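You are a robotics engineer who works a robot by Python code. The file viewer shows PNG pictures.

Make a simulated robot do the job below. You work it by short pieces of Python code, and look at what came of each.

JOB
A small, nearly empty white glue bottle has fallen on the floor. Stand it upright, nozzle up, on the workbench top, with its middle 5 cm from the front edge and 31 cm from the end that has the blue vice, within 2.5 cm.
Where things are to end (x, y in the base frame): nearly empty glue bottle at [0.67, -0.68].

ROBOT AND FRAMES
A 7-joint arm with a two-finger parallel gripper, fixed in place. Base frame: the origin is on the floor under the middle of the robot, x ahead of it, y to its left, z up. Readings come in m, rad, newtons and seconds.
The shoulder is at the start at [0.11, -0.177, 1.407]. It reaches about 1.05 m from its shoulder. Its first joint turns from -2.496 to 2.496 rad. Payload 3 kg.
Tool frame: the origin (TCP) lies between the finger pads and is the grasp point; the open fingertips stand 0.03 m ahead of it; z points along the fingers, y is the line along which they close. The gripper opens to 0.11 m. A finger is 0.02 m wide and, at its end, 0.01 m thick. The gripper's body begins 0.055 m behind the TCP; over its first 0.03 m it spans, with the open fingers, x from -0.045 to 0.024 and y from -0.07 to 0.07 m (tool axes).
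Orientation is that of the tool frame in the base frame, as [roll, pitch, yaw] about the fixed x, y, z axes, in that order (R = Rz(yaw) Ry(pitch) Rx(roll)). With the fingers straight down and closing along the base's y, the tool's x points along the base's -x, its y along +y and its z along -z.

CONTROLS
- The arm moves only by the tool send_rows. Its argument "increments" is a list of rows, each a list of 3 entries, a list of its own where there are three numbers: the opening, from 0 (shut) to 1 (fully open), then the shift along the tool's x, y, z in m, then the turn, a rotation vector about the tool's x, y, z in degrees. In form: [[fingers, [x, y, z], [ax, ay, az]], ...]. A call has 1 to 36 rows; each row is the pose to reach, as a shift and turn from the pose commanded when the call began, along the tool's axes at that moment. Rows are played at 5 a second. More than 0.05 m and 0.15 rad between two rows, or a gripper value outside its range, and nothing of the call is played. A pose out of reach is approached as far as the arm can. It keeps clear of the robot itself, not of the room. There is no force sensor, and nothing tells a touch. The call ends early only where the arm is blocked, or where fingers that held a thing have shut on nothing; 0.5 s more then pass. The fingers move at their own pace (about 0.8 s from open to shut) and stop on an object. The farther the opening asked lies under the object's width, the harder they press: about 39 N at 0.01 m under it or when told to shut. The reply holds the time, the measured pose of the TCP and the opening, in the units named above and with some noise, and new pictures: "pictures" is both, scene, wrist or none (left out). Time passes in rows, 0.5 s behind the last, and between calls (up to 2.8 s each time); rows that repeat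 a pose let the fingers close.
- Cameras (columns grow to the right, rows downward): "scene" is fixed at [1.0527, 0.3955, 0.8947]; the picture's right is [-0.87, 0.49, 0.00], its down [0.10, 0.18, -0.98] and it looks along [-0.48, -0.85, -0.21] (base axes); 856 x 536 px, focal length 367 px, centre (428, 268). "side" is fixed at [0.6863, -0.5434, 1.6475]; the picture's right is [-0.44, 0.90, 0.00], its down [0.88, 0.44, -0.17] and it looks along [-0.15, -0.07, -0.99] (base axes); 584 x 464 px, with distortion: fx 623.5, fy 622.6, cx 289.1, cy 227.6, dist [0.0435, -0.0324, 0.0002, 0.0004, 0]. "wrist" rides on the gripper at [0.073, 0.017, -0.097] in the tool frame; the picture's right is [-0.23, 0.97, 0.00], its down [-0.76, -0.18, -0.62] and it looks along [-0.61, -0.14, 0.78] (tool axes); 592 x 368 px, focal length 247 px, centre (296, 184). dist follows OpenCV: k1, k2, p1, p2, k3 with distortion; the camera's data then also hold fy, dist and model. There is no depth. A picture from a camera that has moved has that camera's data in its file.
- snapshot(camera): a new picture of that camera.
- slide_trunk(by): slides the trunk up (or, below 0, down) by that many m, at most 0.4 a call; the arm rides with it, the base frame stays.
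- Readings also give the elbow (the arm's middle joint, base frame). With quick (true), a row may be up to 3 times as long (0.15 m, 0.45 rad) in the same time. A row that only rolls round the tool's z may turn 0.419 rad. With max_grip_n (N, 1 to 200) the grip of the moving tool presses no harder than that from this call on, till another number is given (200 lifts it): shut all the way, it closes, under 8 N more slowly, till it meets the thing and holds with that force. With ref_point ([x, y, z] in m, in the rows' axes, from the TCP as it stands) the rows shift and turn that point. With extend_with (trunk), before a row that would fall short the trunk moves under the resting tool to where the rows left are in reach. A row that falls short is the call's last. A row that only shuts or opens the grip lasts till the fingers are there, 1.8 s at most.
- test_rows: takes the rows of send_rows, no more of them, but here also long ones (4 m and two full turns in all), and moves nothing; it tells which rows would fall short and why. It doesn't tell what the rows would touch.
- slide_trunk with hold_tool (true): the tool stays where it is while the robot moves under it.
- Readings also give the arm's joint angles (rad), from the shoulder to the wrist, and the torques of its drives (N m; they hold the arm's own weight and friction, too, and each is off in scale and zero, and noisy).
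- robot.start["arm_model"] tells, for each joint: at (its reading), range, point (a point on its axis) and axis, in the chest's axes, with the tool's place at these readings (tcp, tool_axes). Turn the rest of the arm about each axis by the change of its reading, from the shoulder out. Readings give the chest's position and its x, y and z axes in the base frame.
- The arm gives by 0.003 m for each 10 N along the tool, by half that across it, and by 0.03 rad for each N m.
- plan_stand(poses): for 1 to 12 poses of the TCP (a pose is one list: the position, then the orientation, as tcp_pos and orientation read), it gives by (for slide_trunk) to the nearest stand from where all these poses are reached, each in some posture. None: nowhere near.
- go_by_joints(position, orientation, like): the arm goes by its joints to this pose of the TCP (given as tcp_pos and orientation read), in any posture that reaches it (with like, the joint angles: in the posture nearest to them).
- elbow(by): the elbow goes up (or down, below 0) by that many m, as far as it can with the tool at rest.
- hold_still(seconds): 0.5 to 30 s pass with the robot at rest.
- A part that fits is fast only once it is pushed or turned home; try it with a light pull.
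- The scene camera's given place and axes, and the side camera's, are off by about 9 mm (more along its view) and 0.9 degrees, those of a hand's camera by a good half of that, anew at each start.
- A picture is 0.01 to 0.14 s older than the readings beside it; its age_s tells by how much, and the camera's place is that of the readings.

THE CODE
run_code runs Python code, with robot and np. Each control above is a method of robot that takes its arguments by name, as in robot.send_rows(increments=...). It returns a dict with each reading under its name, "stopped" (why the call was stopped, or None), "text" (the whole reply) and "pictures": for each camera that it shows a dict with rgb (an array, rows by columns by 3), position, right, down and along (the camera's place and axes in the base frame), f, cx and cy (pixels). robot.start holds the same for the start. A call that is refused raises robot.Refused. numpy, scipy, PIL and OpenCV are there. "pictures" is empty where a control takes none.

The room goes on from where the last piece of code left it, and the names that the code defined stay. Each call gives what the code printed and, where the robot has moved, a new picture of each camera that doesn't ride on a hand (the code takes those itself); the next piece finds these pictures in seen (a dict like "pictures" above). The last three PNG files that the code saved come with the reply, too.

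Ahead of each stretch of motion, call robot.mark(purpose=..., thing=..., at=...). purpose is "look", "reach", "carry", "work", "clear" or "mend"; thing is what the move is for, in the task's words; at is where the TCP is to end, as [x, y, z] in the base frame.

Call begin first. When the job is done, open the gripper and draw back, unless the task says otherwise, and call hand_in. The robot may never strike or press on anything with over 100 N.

Request:
begin()

```text
The code runs in /workdir/runs/start0.
t: 0.0
tcp_pos: [0.6796, -0.341, 1.169]
orientation: [3.14, -0.001, 3.14]
grip_width: 0.1098
joint angles: [1.222, 0.653, -0.579, 0.093, 0.401, -0.689, 0.11]
joint torques: [0.1, 7.69, 5.41, 5.52, -0.05, 0.07, -0.01]
elbow: [0.4651, -0.3609, 1.3704]
trunk travel left (down, up): [-0.714, 0.176]
chest position: [0.0022, -0.0042, 1.3217]
chest axes: [[1.0, -0.0002, -0.0019], [0.0002, 1.0, 0.0024], [0.0019, -0.0024, 1.0]]
at 0 s; pictures: scene, side
```

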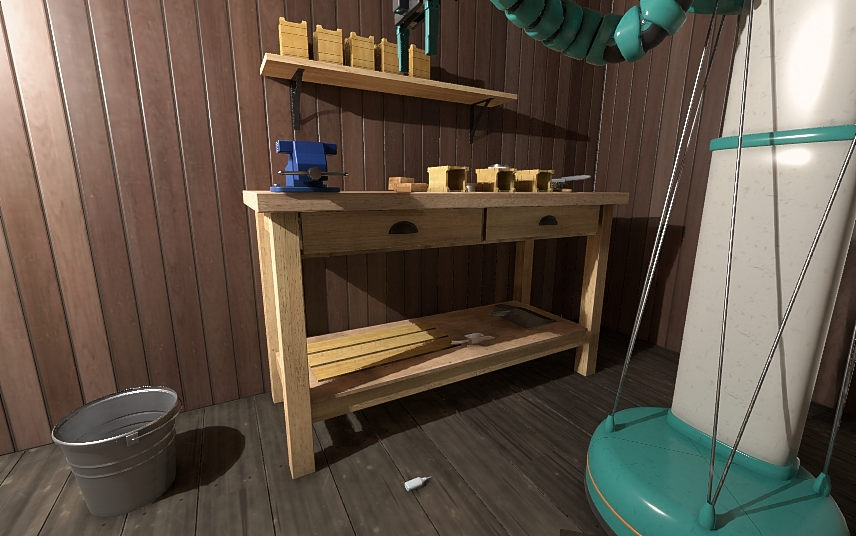

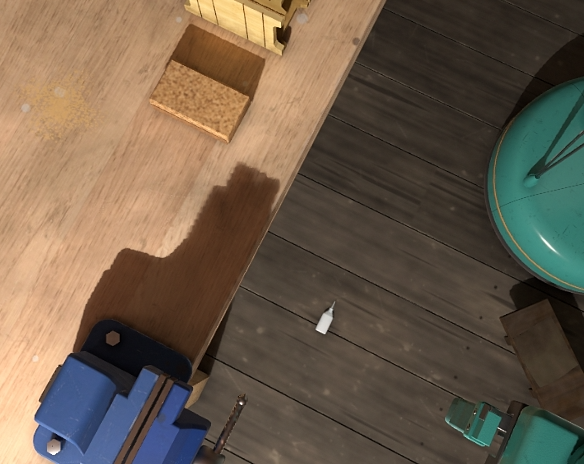

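```python
import numpy as np, cv2
from PIL import Image
s=robot.start
for k,v in s.items():
    if k!='pictures': print(k,v)
for c,p in s['pictures'].items():
    print(c,{k:v for k,v in p.items() if k!='rgb'})
def crop(p,box,sc,name):
    im=Image.fromarray(np.asarray(p['rgb']).astype(np.uint8)).crop(box)
    im=im.resize((im.width*sc,im.height*sc),Image.BICUBIC); im.save(name)
crop(s['pictures']['scene'],(390,460,450,505),14,'a.png')
crop(s['pictures']['side'],(300,290,350,345),14,'b.png')
w=robot.snapshot(camera='wrist')
print(w['text'])
p=w['pictures']['wrist']; print({k:v for k,v in p.items() if k!='rgb'})
crop(p,(0,0,592,368),2,'c.png')
```

```text
stopped None
text t: 0.0
tcp_pos: [0.6796, -0.341, 1.169]
orientation: [3.14, -0.001, 3.14]
grip_width: 0.1098
joint angles: [1.222, 0.653, -0.579, 0.093, 0.401, -0.689, 0.11]
joint torques: [0.1, 7.69, 5.41, 5.52, -0.05, 0.07, -0.01]
elbow: [0.4651, -0.3609, 1.3704]
trunk travel left (down, up): [-0.714, 0.176]
chest position: [0.0022, -0.0042, 1.3217]
chest axes: [[1.0, -0.0002, -0.0019], [0.0002, 1.0, 0.0024], [0.0019, -0.0024, 1.0]]
t 0.0
tcp_pos [0.6796, -0.341, 1.169]
orientation [3.14, -0.001, 3.14]
grip_width 0.1098
joint angles [1.222, 0.653, -0.579, 0.093, 0.401, -0.689, 0.11]
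joint torques [0.1, 7.69, 5.41, 5.52, -0.05, 0.07, -0.01]
elbow [0.4651, -0.3609, 1.3704]
trunk travel left (down, up) [-0.714, 0.176]
chest position [0.0022, -0.0042, 1.3217]
chest axes [[1.0, -0.0002, -0.0019], [0.0002, 1.0, 0.0024], [0.0019, -0.0024, 1.0]]
arm_model {'at': [1.22173, 0.65223, -0.57997, 0.09233, 0.4016, -0.68853, 0.11065], 'range': [[-2.46091, 2.46091], [-0.41888, 0.64577], [-0.62832, 0.62832], [-0.29671, 0.64577], [-2.86234, 2.86234], [-0.68068, 0.68068], [-3.00197, 3.00197]], 'point': [[0.1073, -0.1739, 0.0857], [0.1426, -0.2705, -0.0679], [0.214, -0.3623, -0.0225], [0.4629, -0.3582, 0.0497], [0.5199, -0.3519, 0.0808], [0.6763, -0.3349, 0.0462], [0.6764, -0.3352, -0.0138]], 'axis': [[0.0019, -0.0024, -1.0], [-2.8191, -1.0259, -0.0029], [0.261, -0.712, -1.8507], [-0.3416, -3.7355, 1.389], [0.8739, 0.0972, 0.4763], [0.3254, -2.9823, 0.0115], [0.0019, -0.0036, -1.0]], 'slides': [False, False, False, False, False, False, False], 'tcp': [0.6767, -0.3356, -0.1488], 'tool_axes': [[-1.0, 0.002, -0.002], [0.002, 1.0, -0.0036], [0.0019, -0.0036, -1.0]]}
scene {'position': array([1.0527, 0.3955, 0.8947]), 'right': array([-0.8707,  0.4918,  0.    ]), 'down': array([ 0.1022,  0.1809, -0.9782]), 'along': array([-0.4811, -0.8517, -0.2078]), 'f': 367.1, 'cx': 428.0, 'cy': 268.0, 'age_s': 0.085}
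wrist {'position': array([ 0.6075, -0.3241,  1.2661]), 'right': array([2.291e-01, 9.734e-01, 6.000e-04]), 'down': array([ 0.7625, -0.1799,  0.6216]), 'along': array([ 0.6051, -0.142 , -0.7833]), 'f': 246.9, 'cx': 296.0, 'cy': 184.0, 'age_s': 0.029}
side {'position': array([ 0.6863, -0.5434,  1.6475]), 'right': array([-0.4449,  0.8956,  0.    ]), 'down': array([ 0.8828,  0.4385, -0.1684]), 'along': array([-0.1508, -0.0749, -0.9857]), 'f': 623.5, 'cx': 289.1, 'cy': 227.6, 'fy': 622.6, 'dist': array([ 0.0435, -0.0324,  0.0002,  0.0004,  0.    ]), 'model': 'radial', 'age_s': 0.06}
taken
{'position': array([ 0.6075, -0.3241,  1.2661]), 'right': array([2.291e-01, 9.734e-01, 6.000e-04]), 'down': array([ 0.7625, -0.1799,  0.6216]), 'along': array([ 0.6051, -0.142 , -0.7833]), 'f': 246.9, 'cx': 296.0, 'cy': 184.0, 'age_s': 0.029}
at 0 s; pictures: a.png, b.png, c.png
```

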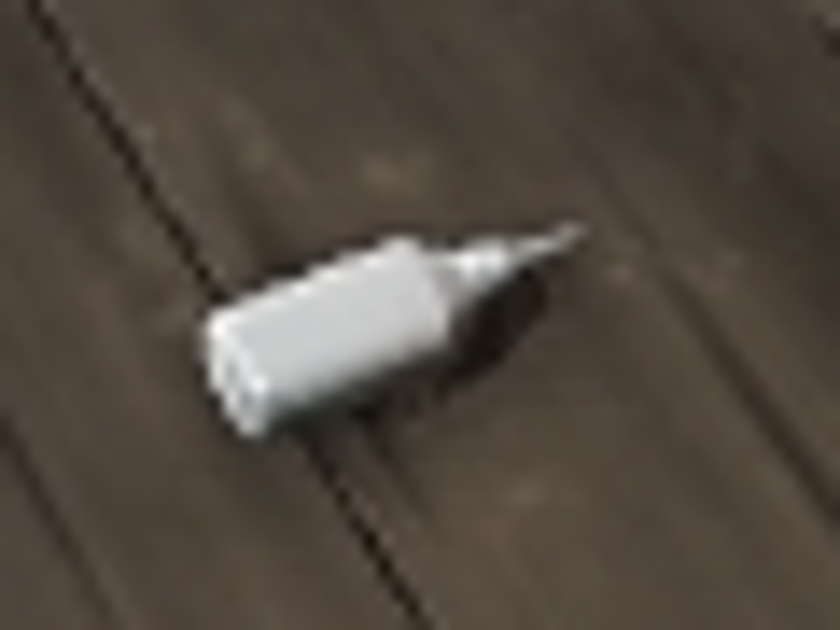

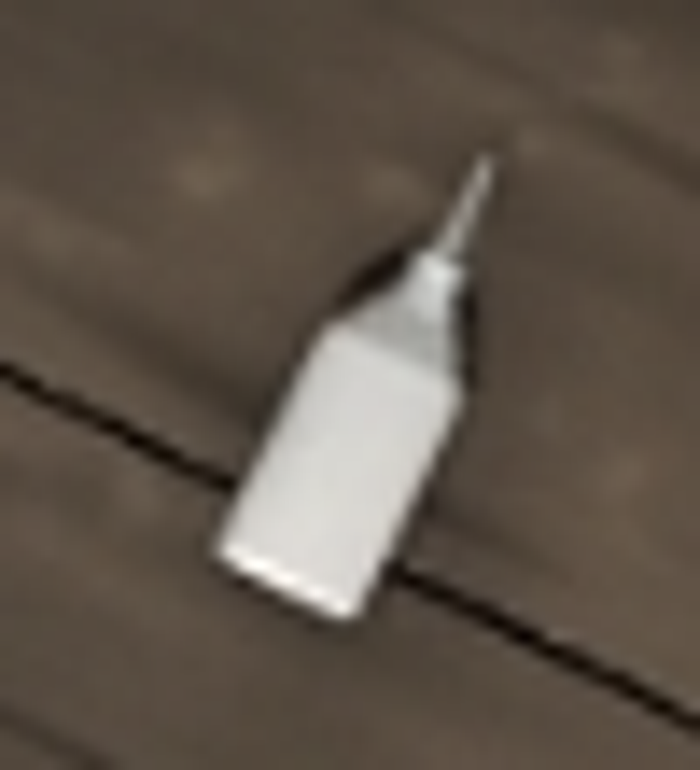

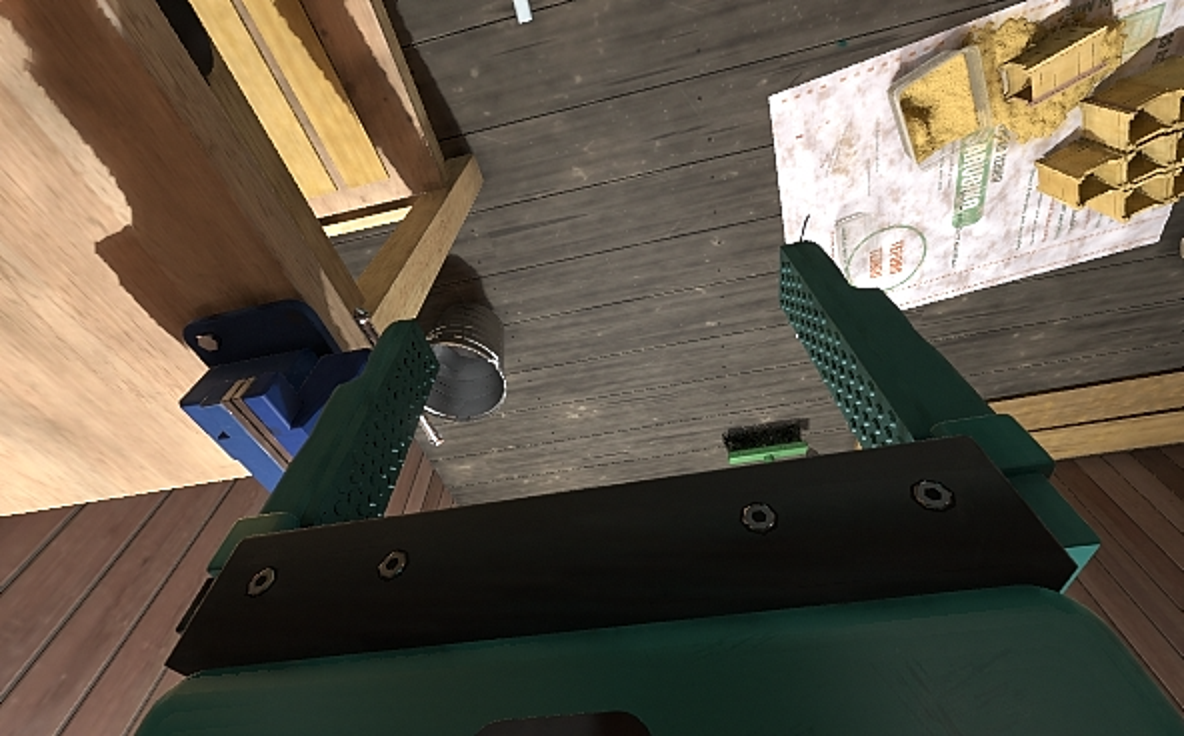

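```python
def ray(p,u,v):
    fy=p.get('fy',p['f'])
    if 'dist' in p:
        K=np.array([[p['f'],0,p['cx']],[0,fy,p['cy']],[0,0,1]])
        x,y=cv2.undistortPoints(np.array([[[u,v]]],float),K,np.array(p['dist']))[0,0]
    else: x,y=(u-p['cx'])/p['f'],(v-p['cy'])/fy
    d=np.array(p['along'])+x*np.array(p['right'])+y*np.array(p['down'])
    return np.array(p['position']),d/np.linalg.norm(d)
def onz(p,u,v,z):
    o,d=ray(p,u,v); return o+d*(z-o[2])/d[2]
def tri(*rs):
    A=np.zeros((3,3));b=np.zeros(3)
    for o,d in rs:
        M=np.eye(3)-np.outer(d,d);A+=M;b+=M@o
    x=np.linalg.solve(A,b)
    return x,[round(float(np.linalg.norm(np.cross(x-o,d))),4) for o,d in rs]
def proj(p,X):
    d=np.array(X)-np.array(p['position']); z=d@p['along']; x=d@p['right']/z;y=d@p['down']/z
    if 'dist' in p:
        k1,k2,p1,p2,k3=p['dist'];r=x*x+y*y;f=1+k1*r+k2*r*r+k3*r**3
        x,y=x*f+2*p1*x*y+p2*(r+2*x*x),y*f+p1*(r+2*y*y)+2*p2*x*y
    return np.array([p['cx']+p['f']*x,p['cy']+p.get('fy',p['f'])*y])
np.set_printoptions(precision=4,suppress=True)
SC=s['pictures']['scene'];SD=s['pictures']['side'];W0=p
b_sc=(390+235/14,460+375/14);t_sc=(390+580/14,460+230/14)
b_sd=(300+283/14,290+585/14);t_sd=(300+490/14,290+158/14)
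for a,b in((b_sc,b_sd),(t_sc,t_sd)):
    print(tri(ray(SC,*a),ray(SD,*b)),onz(SC,*a,.014),onz(SD,*b,.014))
for q in [(218,550),(352,617),(333,325),(462,395),(440,262)]:
    print(q,onz(SD,300+q[0]/14,290+q[1]/14,.014))
print('wrist base',onz(W0,526/2,21/2,.014))
crop(SC,(230,120,450,240),6,'a.png')
crop(SD,(0,0,584,464),2,'b.png')
crop(SC,(420,130,650,240),6,'c.png')
```

```text
(array([ 0.6415, -0.4723,  0.0076]), [0.004, 0.004]) [ 0.6408 -0.4646  0.014 ] [ 0.6453 -0.4741  0.014 ]
(array([ 0.5541, -0.4721,  0.0064]), [0.0034, 0.0034]) [ 0.5551 -0.4635  0.014 ] [ 0.5577 -0.4739  0.014 ]
(218, 550) [ 0.6449 -0.4876  0.014 ]
(352, 617) [ 0.6449 -0.4602  0.014 ]
(333, 325) [ 0.5984 -0.4866  0.014 ]
(462, 395) [ 0.5994 -0.4596  0.014 ]
(440, 262) [ 0.5792 -0.4739  0.014 ]
wrist base [ 0.6472 -0.4736  0.014 ]
at 0 s; pictures: a.png, b.png, c.png
```

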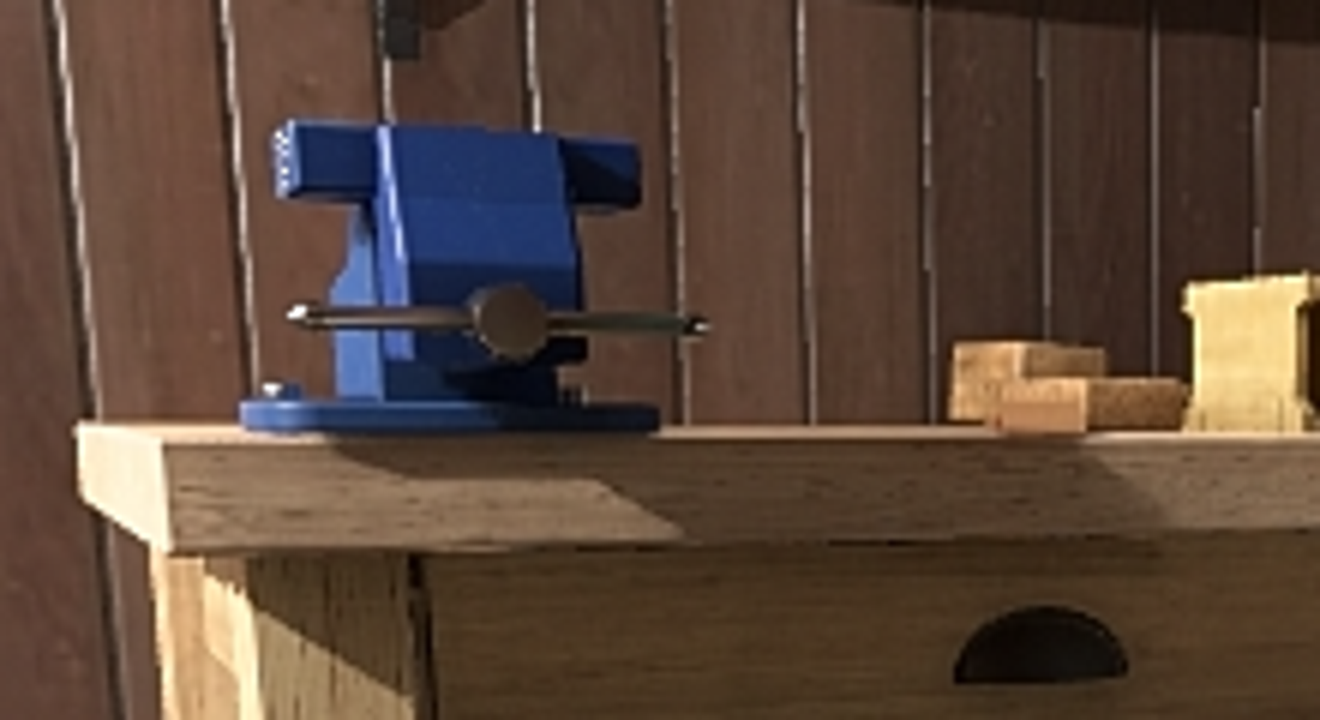

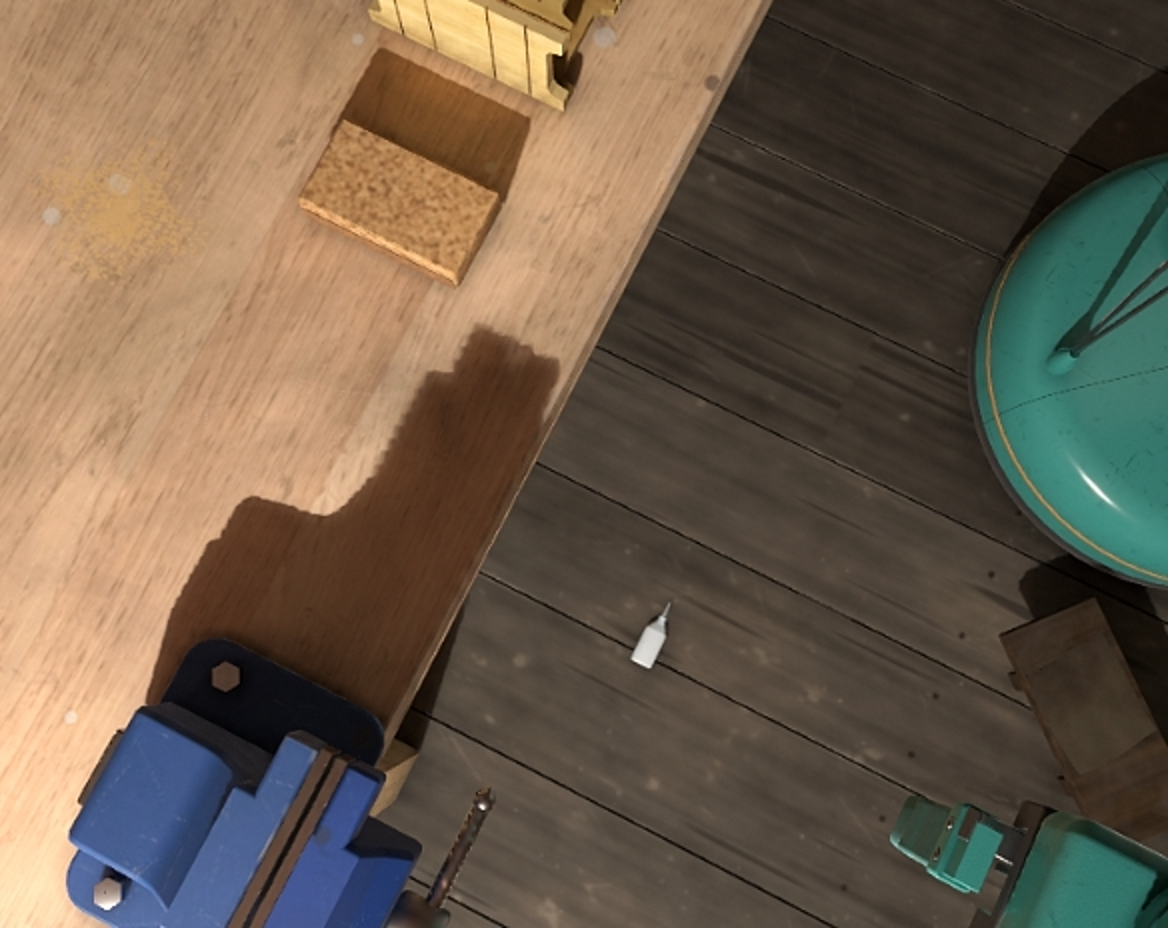

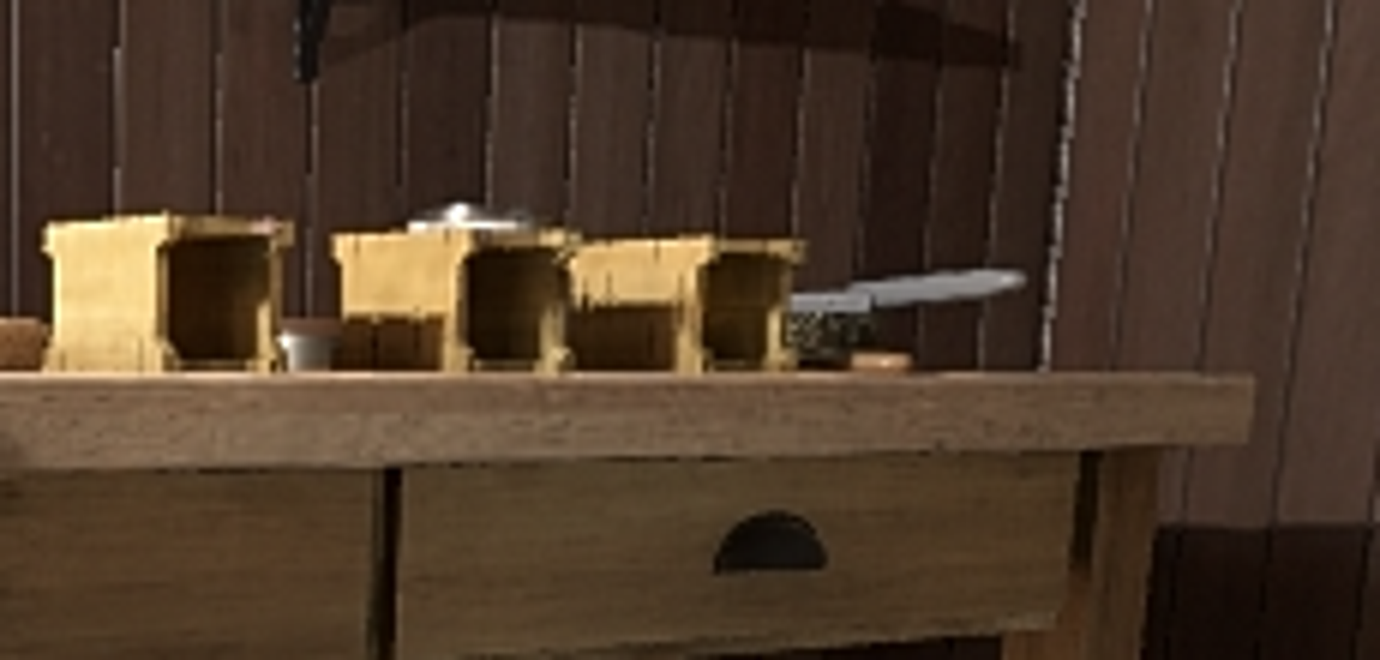

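```python
from scipy.spatial.transform import Rotation as Rot, Slerp
def ony(p,u,v,y):
    o,d=ray(p,u,v); return o+d*(y-o[1])/d[1]
print('corner front',ony(SC,230+163/6,120+443/6,-0.63),'far corner',ony(SC,420+1254/6,130+375/6,-0.63))
o,d=ray(SC,230+77/6,120+423/6);print('back corner',o+d*(-1.23-o[1])/d[1])
print('handle end',tri(ray(SC,230+700/6,120+326/6),ray(SD,485/2,798/2),ray(W0,361/2,317/2)))
print('cork top front corner',tri(ray(SC,230+1087/6,120+378/6),ray(SD,457/2,277/2)))
print('cork bottom front corner',tri(ray(SC,230+1087/6,120+433/6),ray(SD,457/2,287/2)))
print('bolt',tri(ray(SD,226/2,677/2),ray(W0,207/2,342/2)))
print('bolt2',tri(ray(SD,107/2,893/2),ray(SC,230+278/6,120+385/6)))
for z in(.86,.87,.88):
    print(z,[onz(SD,u/2,v/2,z) for u,v in[(762,0),(590,340),(470,580),(400,718)]])
print('target px',proj(SD,[.67,-.68,.87]),proj(SC,[.67,-.68,.87]))
print('leg foot',onz(SC,293,478,0),onz(SC,315,472,0),onz(SC,586,376,0))
print('box',[onz(SD,u/2,v/2,0) for u,v in[(1000,635),(1095,598),(1075,800)]])
print('fingertip',proj(SD,[.6796,-.341-.06,1.139])*2,proj(SC,[.6796,-.341-.06,1.139]),proj(SC,[.6796,-.341+.06,1.139]))
def Rg(th):
    t=np.radians(th); z=np.array([np.sin(t),0,-np.cos(t)]); y=np.array([0,1.,0]); return np.c_[np.cross(y,z),y,z]
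def Rp(th,az):
    return Rot.from_euler('z',az,degrees=True).as_matrix()@Rot.from_euler('y',90,degrees=True).as_matrix()@Rg(th)
def pose(p,R): return [float(a) for a in list(p)+list(Rot.from_matrix(R).as_euler('xyz'))]
for th in(0,15,25,35):
    r=robot.plan_stand(poses=[pose([.61,-.473,.033],Rg(th))]);print(th,r['text'])
    for az in(60,90,120,150,180):
        R=Rp(th,az); r=robot.plan_stand(poses=[pose([.67,-.66,.91],R)]);print('   ',az,R[:,2],R[:,0],r['text'])
```

```text
corner front [ 0.9641 -0.63    0.8854] far corner [-0.5673 -0.63    0.8837]
back corner [ 0.962  -1.23    0.8929]
handle end (array([ 0.767 , -0.5526,  0.9349]), [0.0098, 0.0076, 0.0049])
cork top front corner (array([ 0.5009, -0.7106,  0.9163]), [0.0084, 0.0084])
cork bottom front corner (array([ 0.4994, -0.7144,  0.8868]), [0.0085, 0.0085])
bolt (array([ 0.7828, -0.7278,  0.8963]), [0.0003, 0.0003])
bolt2 (array([ 0.9093, -0.7239,  0.9121]), [0.0046, 0.0046])
0.86 [array([ 0.229 , -0.6312,  0.86  ]), array([ 0.4942, -0.6302,  0.86  ]), array([ 0.6676, -0.6287,  0.86  ]), array([ 0.7622, -0.6284,  0.86  ])]
0.87 [array([ 0.2348, -0.6301,  0.87  ]), array([ 0.4966, -0.6291,  0.87  ]), array([ 0.6678, -0.6277,  0.87  ]), array([ 0.7612, -0.6274,  0.87  ])]
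0.88 [array([ 0.2406, -0.629 ,  0.88  ]), array([ 0.4991, -0.628 ,  0.88  ]), array([ 0.6681, -0.6266,  0.88  ]), array([ 0.7603, -0.6263,  0.88  ])]
target px [196.903  272.9177] [362.9953 198.4137]
leg foot [ 0.9333 -0.6877 -0.    ] [ 0.8666 -0.6792  0.    ] [-0.4381 -0.6639  0.    ]
box [array([ 0.4029, -0.0715,  0.    ]), array([0.3037, 0.0197, 0.    ]), array([0.5519, 0.0937, 0.    ])]
fingertip [911.433  817.5956] [397.5897  76.4286] [423.9147  59.9579]
0 by: -0.7
solution.py:74: UserWarning: Gimbal lock detected. Setting third angle to zero since it is not possible to uniquely determine all angles.
    60 [-0.5   -0.866 -0.   ] [-0. -0.  1.] by: None
    90 [-0. -1. -0.] [-0. -0.  1.] by: -0.3
    120 [ 0.5   -0.866 -0.   ] [ 0. -0.  1.] by: -0.1
    150 [ 0.866 -0.5   -0.   ] [ 0. -0.  1.] by: -0.1
    180 [ 1. -0. -0.] [ 0. -0.  1.] by: -0.2
15 by: -0.7
    60 [-0.483  -0.8365 -0.2588] [-0.1294 -0.2241  0.9659] by: None
    90 [-0.     -0.9659 -0.2588] [-0.     -0.2588  0.9659] by: -0.2
    120 [ 0.483  -0.8365 -0.2588] [ 0.1294 -0.2241  0.9659] by: -0.1
    150 [ 0.8365 -0.483  -0.2588] [ 0.2241 -0.1294  0.9659] by: -0.1
    180 [ 0.9659 -0.     -0.2588] [ 0.2588 -0.      0.9659] by: -0.2
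25 by: -0.7
    60 [-0.4532 -0.7849 -0.4226] [-0.2113 -0.366   0.9063] by: None
    90 [-0.     -0.9063 -0.4226] [-0.     -0.4226  0.9063] by: -0.2
    120 [ 0.4532 -0.7849 -0.4226] [ 0.2113 -0.366   0.9063] by: -0.1
    150 [ 0.7849 -0.4532 -0.4226] [ 0.366  -0.2113  0.9063] by: -0.1
    180 [ 0.9063 -0.     -0.4226] [ 0.4226 -0.      0.9063] by: -0.1
35 by: -0.7
    60 [-0.4096 -0.7094 -0.5736] [-0.2868 -0.4967  0.8192] by: None
    90 [-0.     -0.8192 -0.5736] [-0.     -0.5736  0.8192] by: -0.2
    120 [ 0.4096 -0.7094 -0.5736] [ 0.2868 -0.4967  0.8192] by: -0.1
    150 [ 0.7094 -0.4096 -0.5736] [ 0.4967 -0.2868  0.8192] by: -0.1
    180 [ 0.8192 -0.     -0.5736] [ 0.5736 -0.      0.8192] by: -0.1
at 0 s; pictures: scene, side
```

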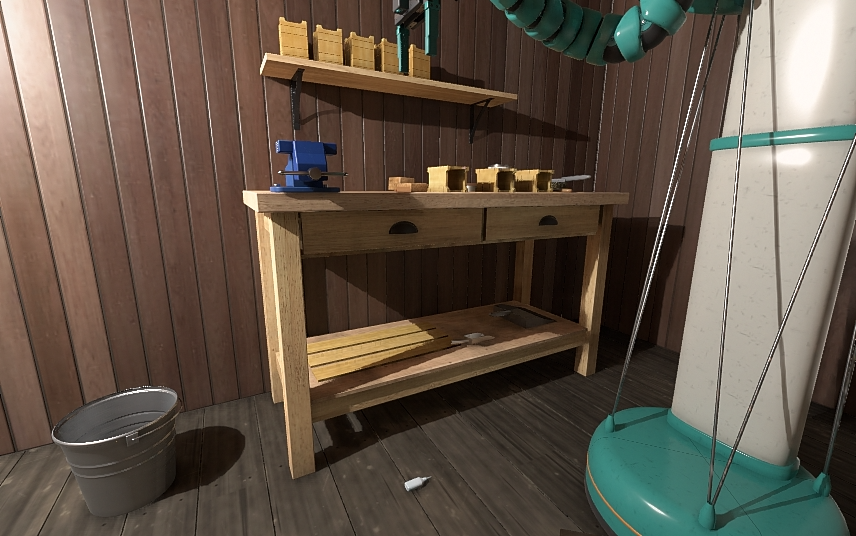

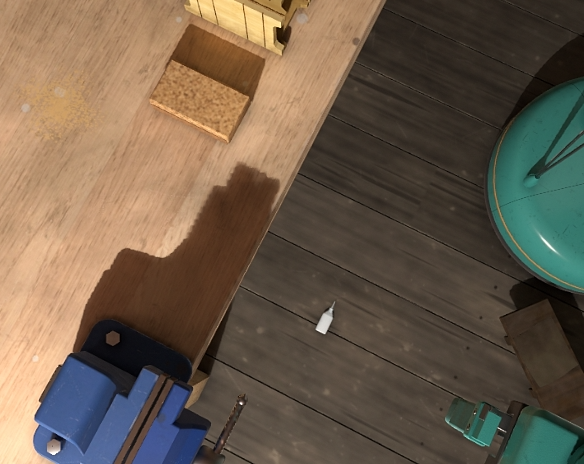

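```python
import warnings; warnings.filterwarnings('ignore')
from scipy.optimize import least_squares
M=s['arm_model'];q0=np.array(M['at']);rng=np.array(M['range']);PT=np.array(M['point']);AX=np.array(M['axis'])
C0=np.array(s['chest position']);CA=np.array(s['chest axes']).T
def fk(q,dz=0):
    R=np.eye(3);t=np.zeros(3);pts=[]
    for i in range(7):
        pts.append(R@PT[i]+t)
        Ri=Rot.from_rotvec(AX[i]*(q[i]-q0[i])).as_matrix()
        t=t+R@(PT[i]-Ri@PT[i]);R=R@Ri
    p=R@np.array(M['tcp'])+t; c=C0+[0,0,dz]
    return CA@p+c, CA@R@np.array(M['tool_axes']).T, np.array(pts)@CA.T+c
def ik(p,R,dz,qi):
    qi=np.clip(qi,rng[:,0]+1e-4,rng[:,1]-1e-4)
    def f(q):
        a,b,_=fk(q,dz);return np.r_[a-p,.3*Rot.from_matrix(b@R.T).as_rotvec(),.002*(q-qi)*np.linalg.norm(AX,axis=1)]
    r=least_squares(f,qi,bounds=(rng[:,0],rng[:,1]));return r.x,np.linalg.norm(r.fun[:6])
P0=np.array(s['tcp_pos']);R0=Rot.from_euler('xyz',s['orientation']).as_matrix()
def sim(pa,Ra,da,pb,Rb,db,q,n=8,pr=True):
    sl=Slerp([0,1],Rot.from_matrix([Ra,Rb]))
    for u in np.linspace(0,1,n+1)[1:]:
        p=np.array(pa)*(1-u)+np.array(pb)*u;dz=da*(1-u)+db*u
        q,e=ik(p,sl(u).as_matrix(),dz,q);pts=fk(q,dz)[2]
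        if pr: print(round(u,2),q,round(e,4),'miny',pts[:,1].min().round(3),'elb',pts[3])
    return q
for th in(10,20,30):
    print(th);q=sim(P0-[0,0,.7],R0,-.7,[.61,-.473,.033],Rg(th),-.7,q0)
    print(fk(q,-.7)[2])
```

```text
10
0.12 [ 1.2898  0.6298 -0.6283  0.0602  0.3202 -0.6255  0.0586] 0.0 miny -0.376 elb [ 0.4562 -0.3699  0.6492]
0.25 [ 1.2832  0.6187 -0.6272 -0.0001  0.2737 -0.5385 -0.0157] 0.0 miny -0.376 elb [ 0.4583 -0.3711  0.6434]
0.38 [ 1.289   0.5701 -0.6283 -0.0255  0.1368 -0.4828 -0.0424] 0.0 miny -0.391 elb [ 0.4603 -0.3833  0.616 ]
0.5 [ 1.2848  0.5136 -0.6111 -0.0427 -0.0226 -0.4346 -0.0583] 0.0 miny -0.407 elb [ 0.463  -0.3983  0.5825]
0.62 [ 1.2667  0.4588 -0.5724 -0.0528 -0.1749 -0.3916 -0.0789] 0.0 miny -0.424 elb [ 0.4658 -0.4132  0.5444]
0.75 [ 1.2382  0.4079 -0.5163 -0.051  -0.3012 -0.3572 -0.1215] 0.0 miny -0.44 elb [ 0.4662 -0.4263  0.5011]
0.88 [ 1.1985  0.3604 -0.4448 -0.0315 -0.3757 -0.335  -0.2128] 0.0 miny -0.457 elb [ 0.4623 -0.4351  0.4522]
1.0 [ 1.1363  0.3138 -0.3536  0.0136 -0.3603 -0.3312 -0.3827] 0.0 miny -0.473 elb [ 0.4524 -0.4359  0.3965]
[[ 0.1096 -0.1783  0.7068]
 [ 0.1527 -0.2712  0.5529]
 [ 0.2258 -0.3439  0.4825]
 [ 0.4524 -0.4359  0.3965]
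 [ 0.5085 -0.4564  0.3703]
 [ 0.5761 -0.473   0.2251]
 [ 0.5865 -0.4731  0.166 ]]
20
0.12 [ 1.2962  0.6458 -0.6283  0.0466  0.3626 -0.6047  0.0476] 0.0001 miny -0.375 elb [ 0.4536 -0.3675  0.6576]
0.25 [ 1.2891  0.6394 -0.6283 -0.0204  0.3346 -0.5042 -0.0403] 0.0 miny -0.375 elb [ 0.4555 -0.3669  0.6543]
0.38 [ 1.2922  0.5941 -0.6283 -0.053   0.2137 -0.4329 -0.0728] 0.0 miny -0.391 elb [ 0.4583 -0.3796  0.6296]
0.5 [ 1.3014  0.533  -0.6193 -0.0698  0.042  -0.3759 -0.0747] 0.0 miny -0.407 elb [ 0.459  -0.3979  0.5944]
0.62 [ 1.2933  0.4726 -0.5853 -0.0824 -0.1332 -0.3228 -0.0779] 0.0 miny -0.424 elb [ 0.4603 -0.4163  0.5548]
0.75 [ 1.2755  0.4163 -0.532  -0.0841 -0.2859 -0.2783 -0.1028] 0.0 miny -0.44 elb [ 0.459  -0.4332  0.5096]
0.88 [ 1.2566  0.363  -0.4651 -0.0666 -0.3763 -0.2487 -0.1942] 0.0 miny -0.457 elb [ 0.4509 -0.447   0.4581]
1.0 [ 1.2418  0.3076 -0.3883 -0.0195 -0.3496 -0.2434 -0.4112] 0.0 miny -0.473 elb [ 0.4317 -0.4545  0.3988]
[[ 0.1096 -0.1783  0.7068]
 [ 0.1427 -0.2752  0.5529]
 [ 0.2073 -0.354   0.4807]
 [ 0.4317 -0.4545  0.3988]
 [ 0.4858 -0.4719  0.3667]
 [ 0.5433 -0.473   0.2163]
 [ 0.5638 -0.4731  0.1599]]
30
0.12 [ 1.299   0.6458 -0.6283  0.0461  0.365  -0.5986  0.0446] 0.0034 miny -0.375 elb [ 0.4531 -0.3684  0.6576]
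0.25 [ 1.2934  0.6458 -0.6283 -0.0298  0.3598 -0.4821 -0.0577] 0.004 miny -0.376 elb [ 0.4542 -0.3665  0.6576]
0.38 [ 1.2949  0.613  -0.6283 -0.0778  0.285  -0.3859 -0.1136] 0.0 miny -0.391 elb [ 0.4564 -0.3761  0.6401]
0.5 [ 1.3151  0.5475 -0.6253 -0.0944  0.1022 -0.3189 -0.1036] 0.0 miny -0.407 elb [ 0.4557 -0.3977  0.603 ]
0.62 [ 1.3102  0.4817 -0.5914 -0.1097 -0.0985 -0.2541 -0.0886] 0.0 miny -0.424 elb [ 0.4566 -0.419   0.5613]
0.75 [ 1.2913  0.4213 -0.5333 -0.1151 -0.2802 -0.1974 -0.0924] 0.0 miny -0.442 elb [ 0.4553 -0.4386  0.5135]
0.88 [ 1.2951  0.36   -0.4692 -0.0942 -0.3771 -0.1651 -0.2027] 0.0 miny -0.464 elb [ 0.4408 -0.4573  0.4566]
1.0 [ 1.3599  0.283  -0.4126 -0.0276 -0.291  -0.1787 -0.5593] 0.0 miny -0.488 elb [ 0.4015 -0.4703  0.3857]
[[ 0.1096 -0.1783  0.7068]
 [ 0.131  -0.2785  0.5529]
 [ 0.1848 -0.3588  0.4739]
 [ 0.4015 -0.4703  0.3857]
 [ 0.454  -0.488   0.3512]
 [ 0.5125 -0.473   0.2019]
 [ 0.5425 -0.4731  0.1499]]
at 0 s; pictures: none, as the robot has not moved
```

```python
q=sim(P0-[0,0,.71],R0,-.71,[.608,-.473,.034],Rg(24),-.71,q0)
robot.mark(purpose='reach',thing='nearly empty glue bottle',at=[.609,-.473,.034])
r=robot.slide_trunk(by=-0.355);print(r['text'])
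W1=robot.snapshot(camera='wrist')['pictures']['wrist'];crop(W1,(0,0,592,368),2,'a.png')
```

```text
0.12 [ 1.2986  0.6458 -0.6283  0.0482  0.3645 -0.6046  0.0478] 0.0017 miny -0.375 elb [ 0.4532 -0.3683  0.6476]
0.25 [ 1.2932  0.6458 -0.6283 -0.024   0.3557 -0.4968 -0.049 ] 0.0017 miny -0.375 elb [ 0.4542 -0.3664  0.6476]
0.38 [ 1.2952  0.6093 -0.6283 -0.0647  0.264  -0.4143 -0.095 ] 0.0 miny -0.391 elb [ 0.4567 -0.3771  0.6281]
0.5 [ 1.3132  0.5479 -0.6255 -0.081   0.0933 -0.3542 -0.0921] 0.0 miny -0.407 elb [ 0.4561 -0.3969  0.5932]
0.62 [ 1.3109  0.4859 -0.5959 -0.0953 -0.0899 -0.2967 -0.087 ] 0.0 miny -0.424 elb [ 0.4568 -0.4168  0.5542]
0.75 [ 1.297   0.428  -0.5453 -0.1006 -0.2579 -0.2465 -0.0972] 0.0 miny -0.44 elb [ 0.4554 -0.4355  0.5099]
0.88 [ 1.2859  0.3729 -0.4818 -0.0875 -0.3672 -0.2117 -0.1734] 0.0 miny -0.459 elb [ 0.4467 -0.4521  0.4589]
1.0 [ 1.2997  0.3128 -0.416  -0.0426 -0.3536 -0.2055 -0.3987] 0.0 miny -0.479 elb [ 0.4231 -0.4644  0.3989]
t: 4.7
tcp_pos: [0.6805, -0.34, 0.815]
orientation: [3.14, -0.003, 3.14]
grip_width: 0.1098
joint angles: [1.22, 0.649, -0.579, 0.093, 0.396, -0.689, 0.11]
joint torques: [-0.02, 7.73, 5.33, 6.04, -0.16, 0.02, -0.03]
elbow: [0.4701, -0.3625, 1.0119]
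trunk travel left (down, up): [-0.359, 0.531]
chest position: [0.0032, -0.0017, 0.9682]
chest axes: [[1.0, 0.0, -0.0019], [0.0, 1.0, 0.0023], [0.0019, -0.0023, 1.0]]
at 5 s; pictures: scene, side, a.png
```

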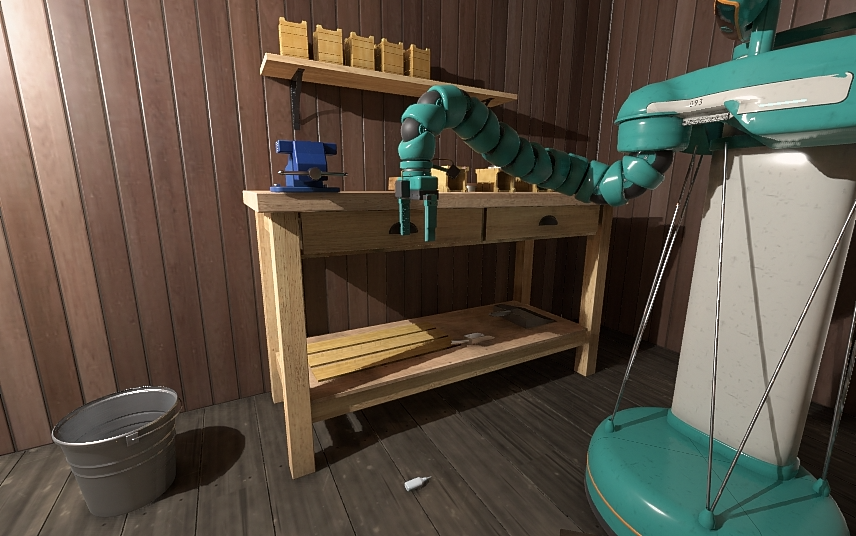

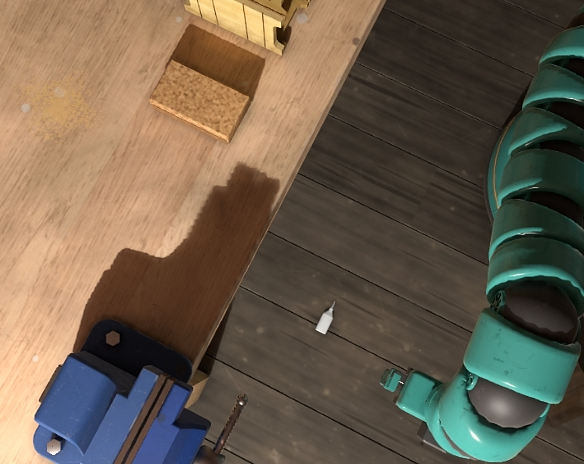

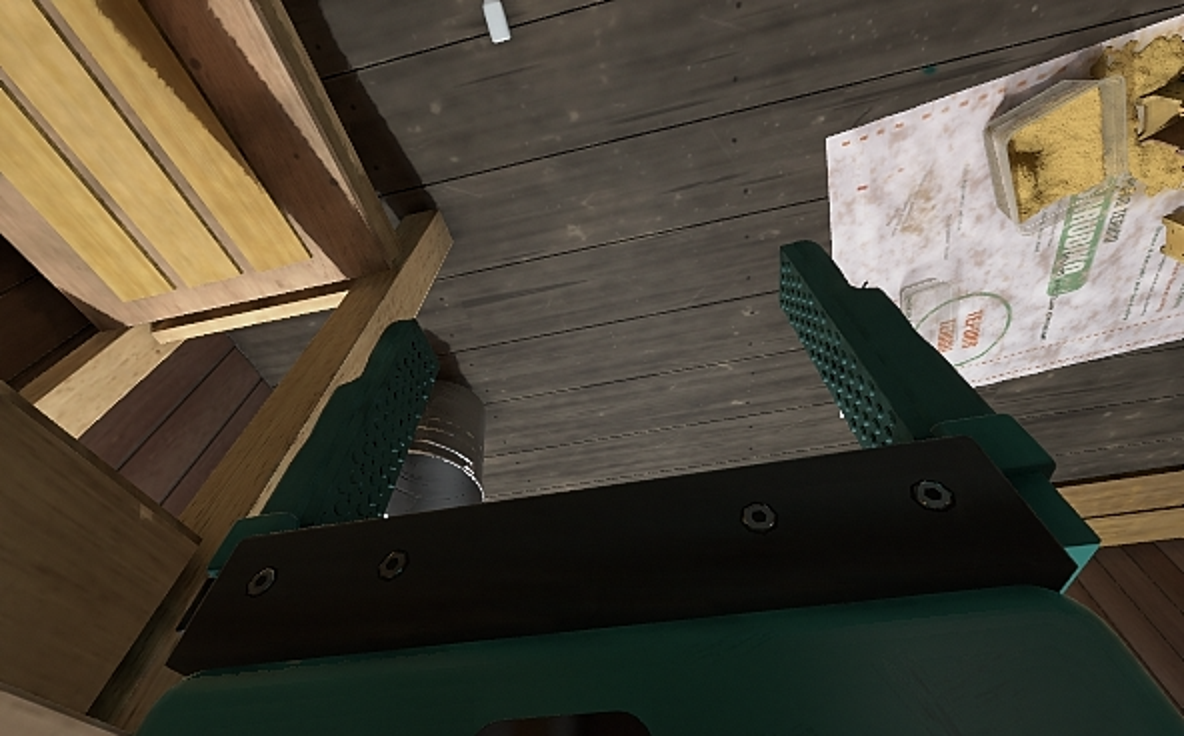

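```python
S1=dict(seen);r1=r
r=robot.slide_trunk(by=-0.35);print(r['text']);r2=r
W2=robot.snapshot(camera='wrist')['pictures']['wrist'];crop(W2,(0,0,592,368),2,'a.png')
def cur(r): return np.array(r['tcp_pos']),Rot.from_euler('xyz',r['orientation']).as_matrix()
def mkrows(p0,R0,seq):
    return [[float(g),[float(a) for a in R0.T@(np.array(p)-p0)],[float(a) for a in np.degrees(Rot.from_matrix(R0.T@R).as_rotvec())]] for g,p,R in seq]
def ease(n,a=.25):
    t=np.linspace(0,1,n+1)[1:];v=1/(1-a)
    return np.clip(np.where(t<a,v*t*t/(2*a),np.where(t>1-a,1-v*(1-t)**2/(2*a),v*(t-a/2))),0,1)
def sl(Ra,Rb,u): return Ra@Rot.from_rotvec(u*Rot.from_matrix(Ra.T@Rb).as_rotvec()).as_matrix()
TH=22
RG=Rg(TH);PG=np.array([.609,-.473,.034]);PRE=PG-RG[:,2]*.075
pc,Rc=cur(r)
rows=mkrows(pc,Rc,[(1-.45*u,pc+(PRE-pc)*u,sl(Rc,RG,u**1.4)) for u in ease(14)])
print(robot.test_rows(increments=rows)['text'])
```

```text
t: 9.4
tcp_pos: [0.6806, -0.3415, 0.4638]
orientation: [3.14, -0.003, 3.14]
grip_width: 0.1098
joint angles: [1.216, 0.654, -0.576, 0.091, 0.407, -0.688, 0.106]
joint torques: [-0.19, 7.61, 5.02, 5.7, -0.07, 0.06, -0.06]
elbow: [0.4685, -0.3599, 0.6675]
trunk travel left (down, up): [-0.009, 0.881]
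chest position: [0.0008, -0.002, 0.6158]
chest axes: [[1.0, 0.0, -0.0019], [0.0, 1.0, 0.0023], [0.0019, -0.0023, 1.0]]
would fall short: row 3, 4, 5, 6, 7, 8, 9, 10, 11, 12, 13, 14 (row 3: joint 3, 6 at its end (1 is at the shoulder); short by 0.012 m and 0.017 rad; another posture of the arm reaches the last pose; with extend_with the robot looks for a place from which the rows are in reach)
at 9 s; pictures: scene, side, a.png
```

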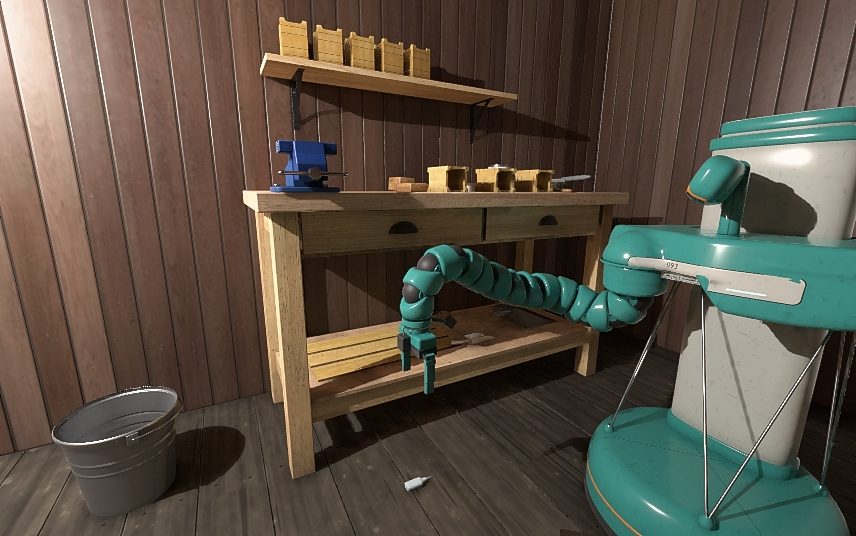

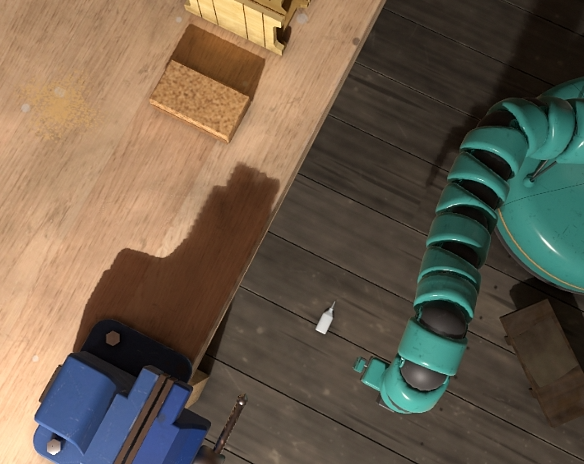

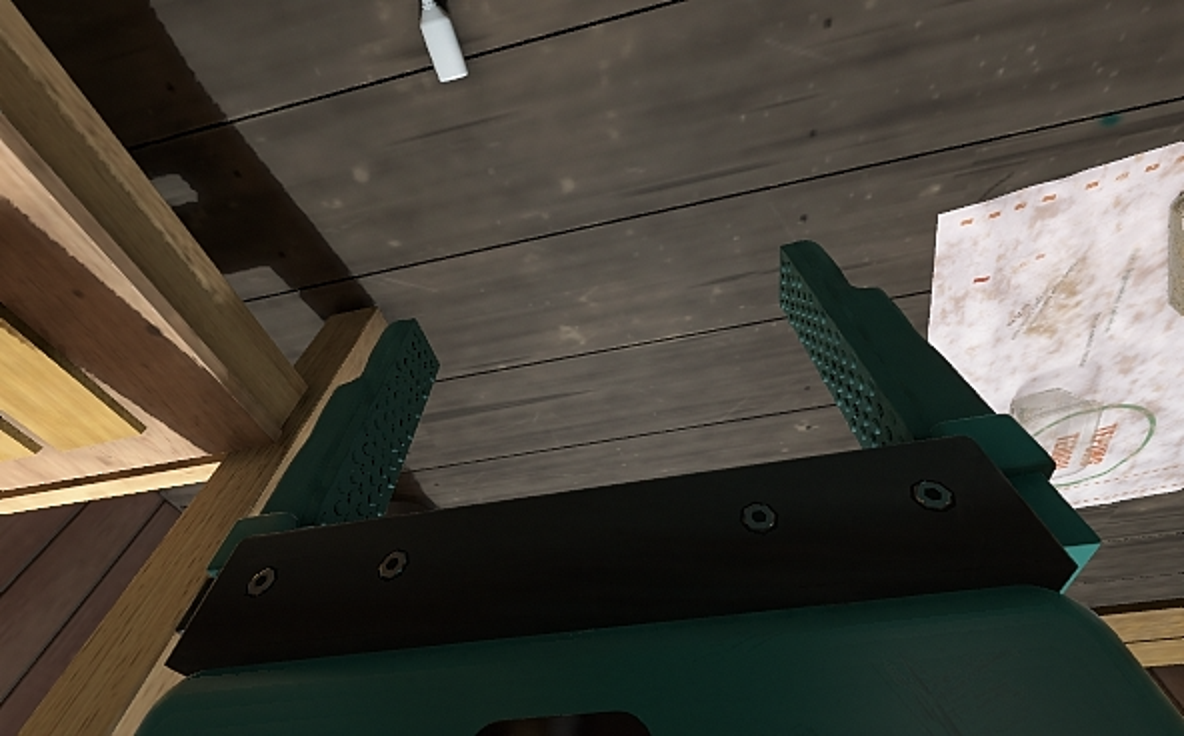

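```python
S2=dict(seen)
qc=np.array(r['joint angles']);DZ=r['chest position'][2]-C0[2]
print('bottle base',onz(W2,454/2,79/2,.014),onz(W1,501/2,41/2,.014))
qp=sim(pc,Rc,DZ,PRE,RG,DZ,qc,pr=False);print(qp)
for u in np.linspace(0,1,6):
    a,b,_=fk(qc+(qp-qc)*u,DZ);print(u,a,np.degrees(Rot.from_matrix(b@Rc.T).as_rotvec()))
def path(bx,ex):
    return [(1-.45*u,pc+(PRE-pc)*u+np.array([bx,0,0])*4*u*(1-u),sl(Rc,RG,u**ex)) for u in ease(14)]
for bx,ex in[(.025,1.4),(.04,1),(.05,1),(.065,1)]:
    rows=mkrows(pc,Rc,path(bx,ex)+[(.55,(PRE+PG)/2,RG),(.55,PG,RG)])
    print(bx,ex,robot.test_rows(increments=rows)['text'])
```

```text
bottle base [ 0.6535 -0.4706  0.014 ] [ 0.6494 -0.4729  0.014 ]
[ 1.3568  0.3978 -0.4974 -0.1316 -0.3184 -0.1655 -0.1971]
0.0 [ 0.6794 -0.3388  0.4665] [-0.0795 -0.2176  0.1802]
0.2 [ 0.6943 -0.3994  0.3939] [ 2.0132 -6.1941 -6.0935]
0.4 [ 0.6858 -0.4516  0.3146] [  1.2974 -10.7191  -9.5142]
0.6000000000000001 [ 0.6585 -0.4849  0.2354] [ -0.4242 -14.2457  -9.413 ]
0.8 [ 0.6209 -0.493   0.1631] [ -1.3596 -17.686   -5.9094]
1.0 [ 0.5809 -0.473   0.1035] [ -0.1071 -22.1713   0.0728]
0.025 1.4 would fall short: row 4, 5, 6, 7, 8, 9, 10, 11, 12, 13, 14, 15, 16 (row 4: joint 3, 6 at its end (1 is at the shoulder); short by 0.023 m and 0.017 rad; another posture of the arm reaches the last pose; with extend_with the robot looks for a place from which the rows are in reach)
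0.04 1 would fall short: row 4, 5, 6, 7, 8, 9, 10, 11, 12, 13, 14, 15, 16 (row 4: joint 3, 6 at its end (1 is at the shoulder); short by 0.019 m and 0.017 rad; another posture of the arm reaches the last pose; with extend_with the robot looks for a place from which the rows are in reach)
0.05 1 would fall short: row 5, 6, 7, 8, 9, 10, 11, 12, 13, 14, 15, 16 (row 5: joint 3, 6 at its end (1 is at the shoulder); short by 0.028 m and 0.035 rad; another posture of the arm reaches the last pose; with extend_with the robot looks for a place from which the rows are in reach)
0.065 1 every row is in reach
at 9 s; pictures: scene, side
```

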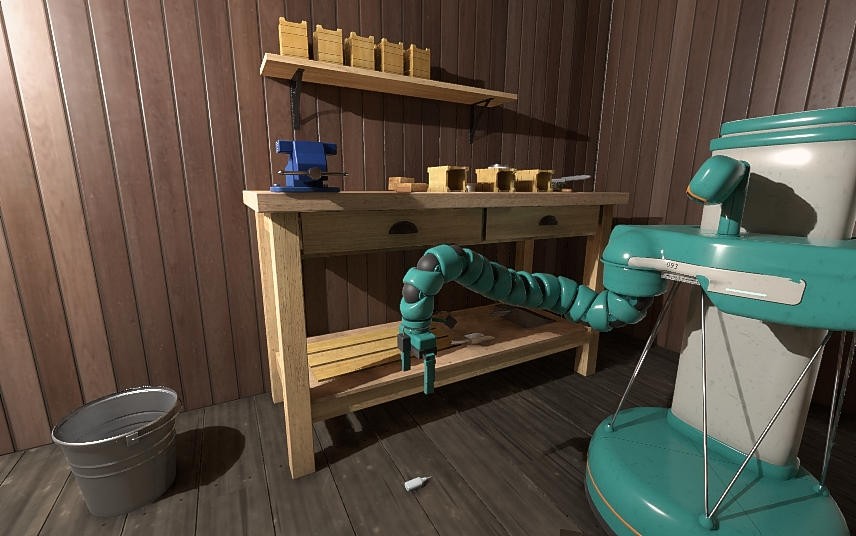

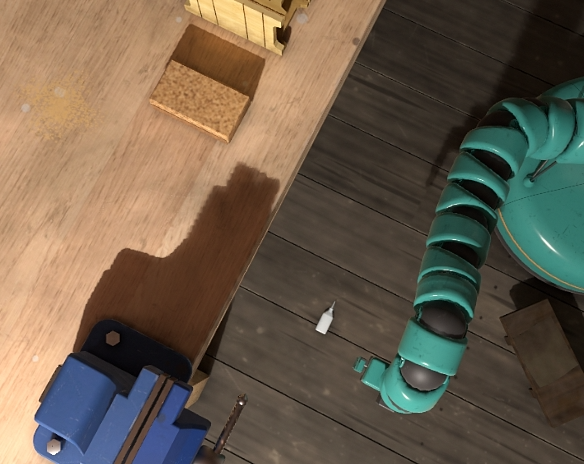

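```python
PG=np.array([.612,-.472,.034]);PRE=np.array([.612,-.472,.09])
sq=path(.058,1)
t=robot.test_rows(increments=mkrows(pc,Rc,sq+[(.55,(PRE+PG)/2,RG),(.55,PG,RG)]))['text'];print(t)
if t.startswith('every'):
    r=robot.send_rows(increments=mkrows(pc,Rc,sq),pictures='wrist');print(r['text']);r3=r
    W3=r['pictures']['wrist'];crop(W3,(0,0,592,368),2,'a.png')
```

```text
every row is in reach
t: 13.8
tcp_pos: [0.6113, -0.4694, 0.0905]
orientation: [3.137, 0.383, -3.14]
grip_width: 0.0604
joint angles: [1.155, 0.124, -0.483, 0.339, -0.595, -0.531, -0.932]
joint torques: [0.31, 9.33, -8.84, 4.6, 0.78, 0.21, 0.03]
elbow: [0.3865, -0.297, 0.3047]
joints allow a turn about the tool's z of: [3.84, -2.443]
trunk travel left (down, up): [-0.009, 0.881]
chest position: [0.0005, -0.0019, 0.6154]
chest axes: [[1.0, 0.0, -0.0014], [0.0, 1.0, 0.0021], [0.0014, -0.0021, 1.0]]
at 14 s; pictures: scene, side, a.png
```

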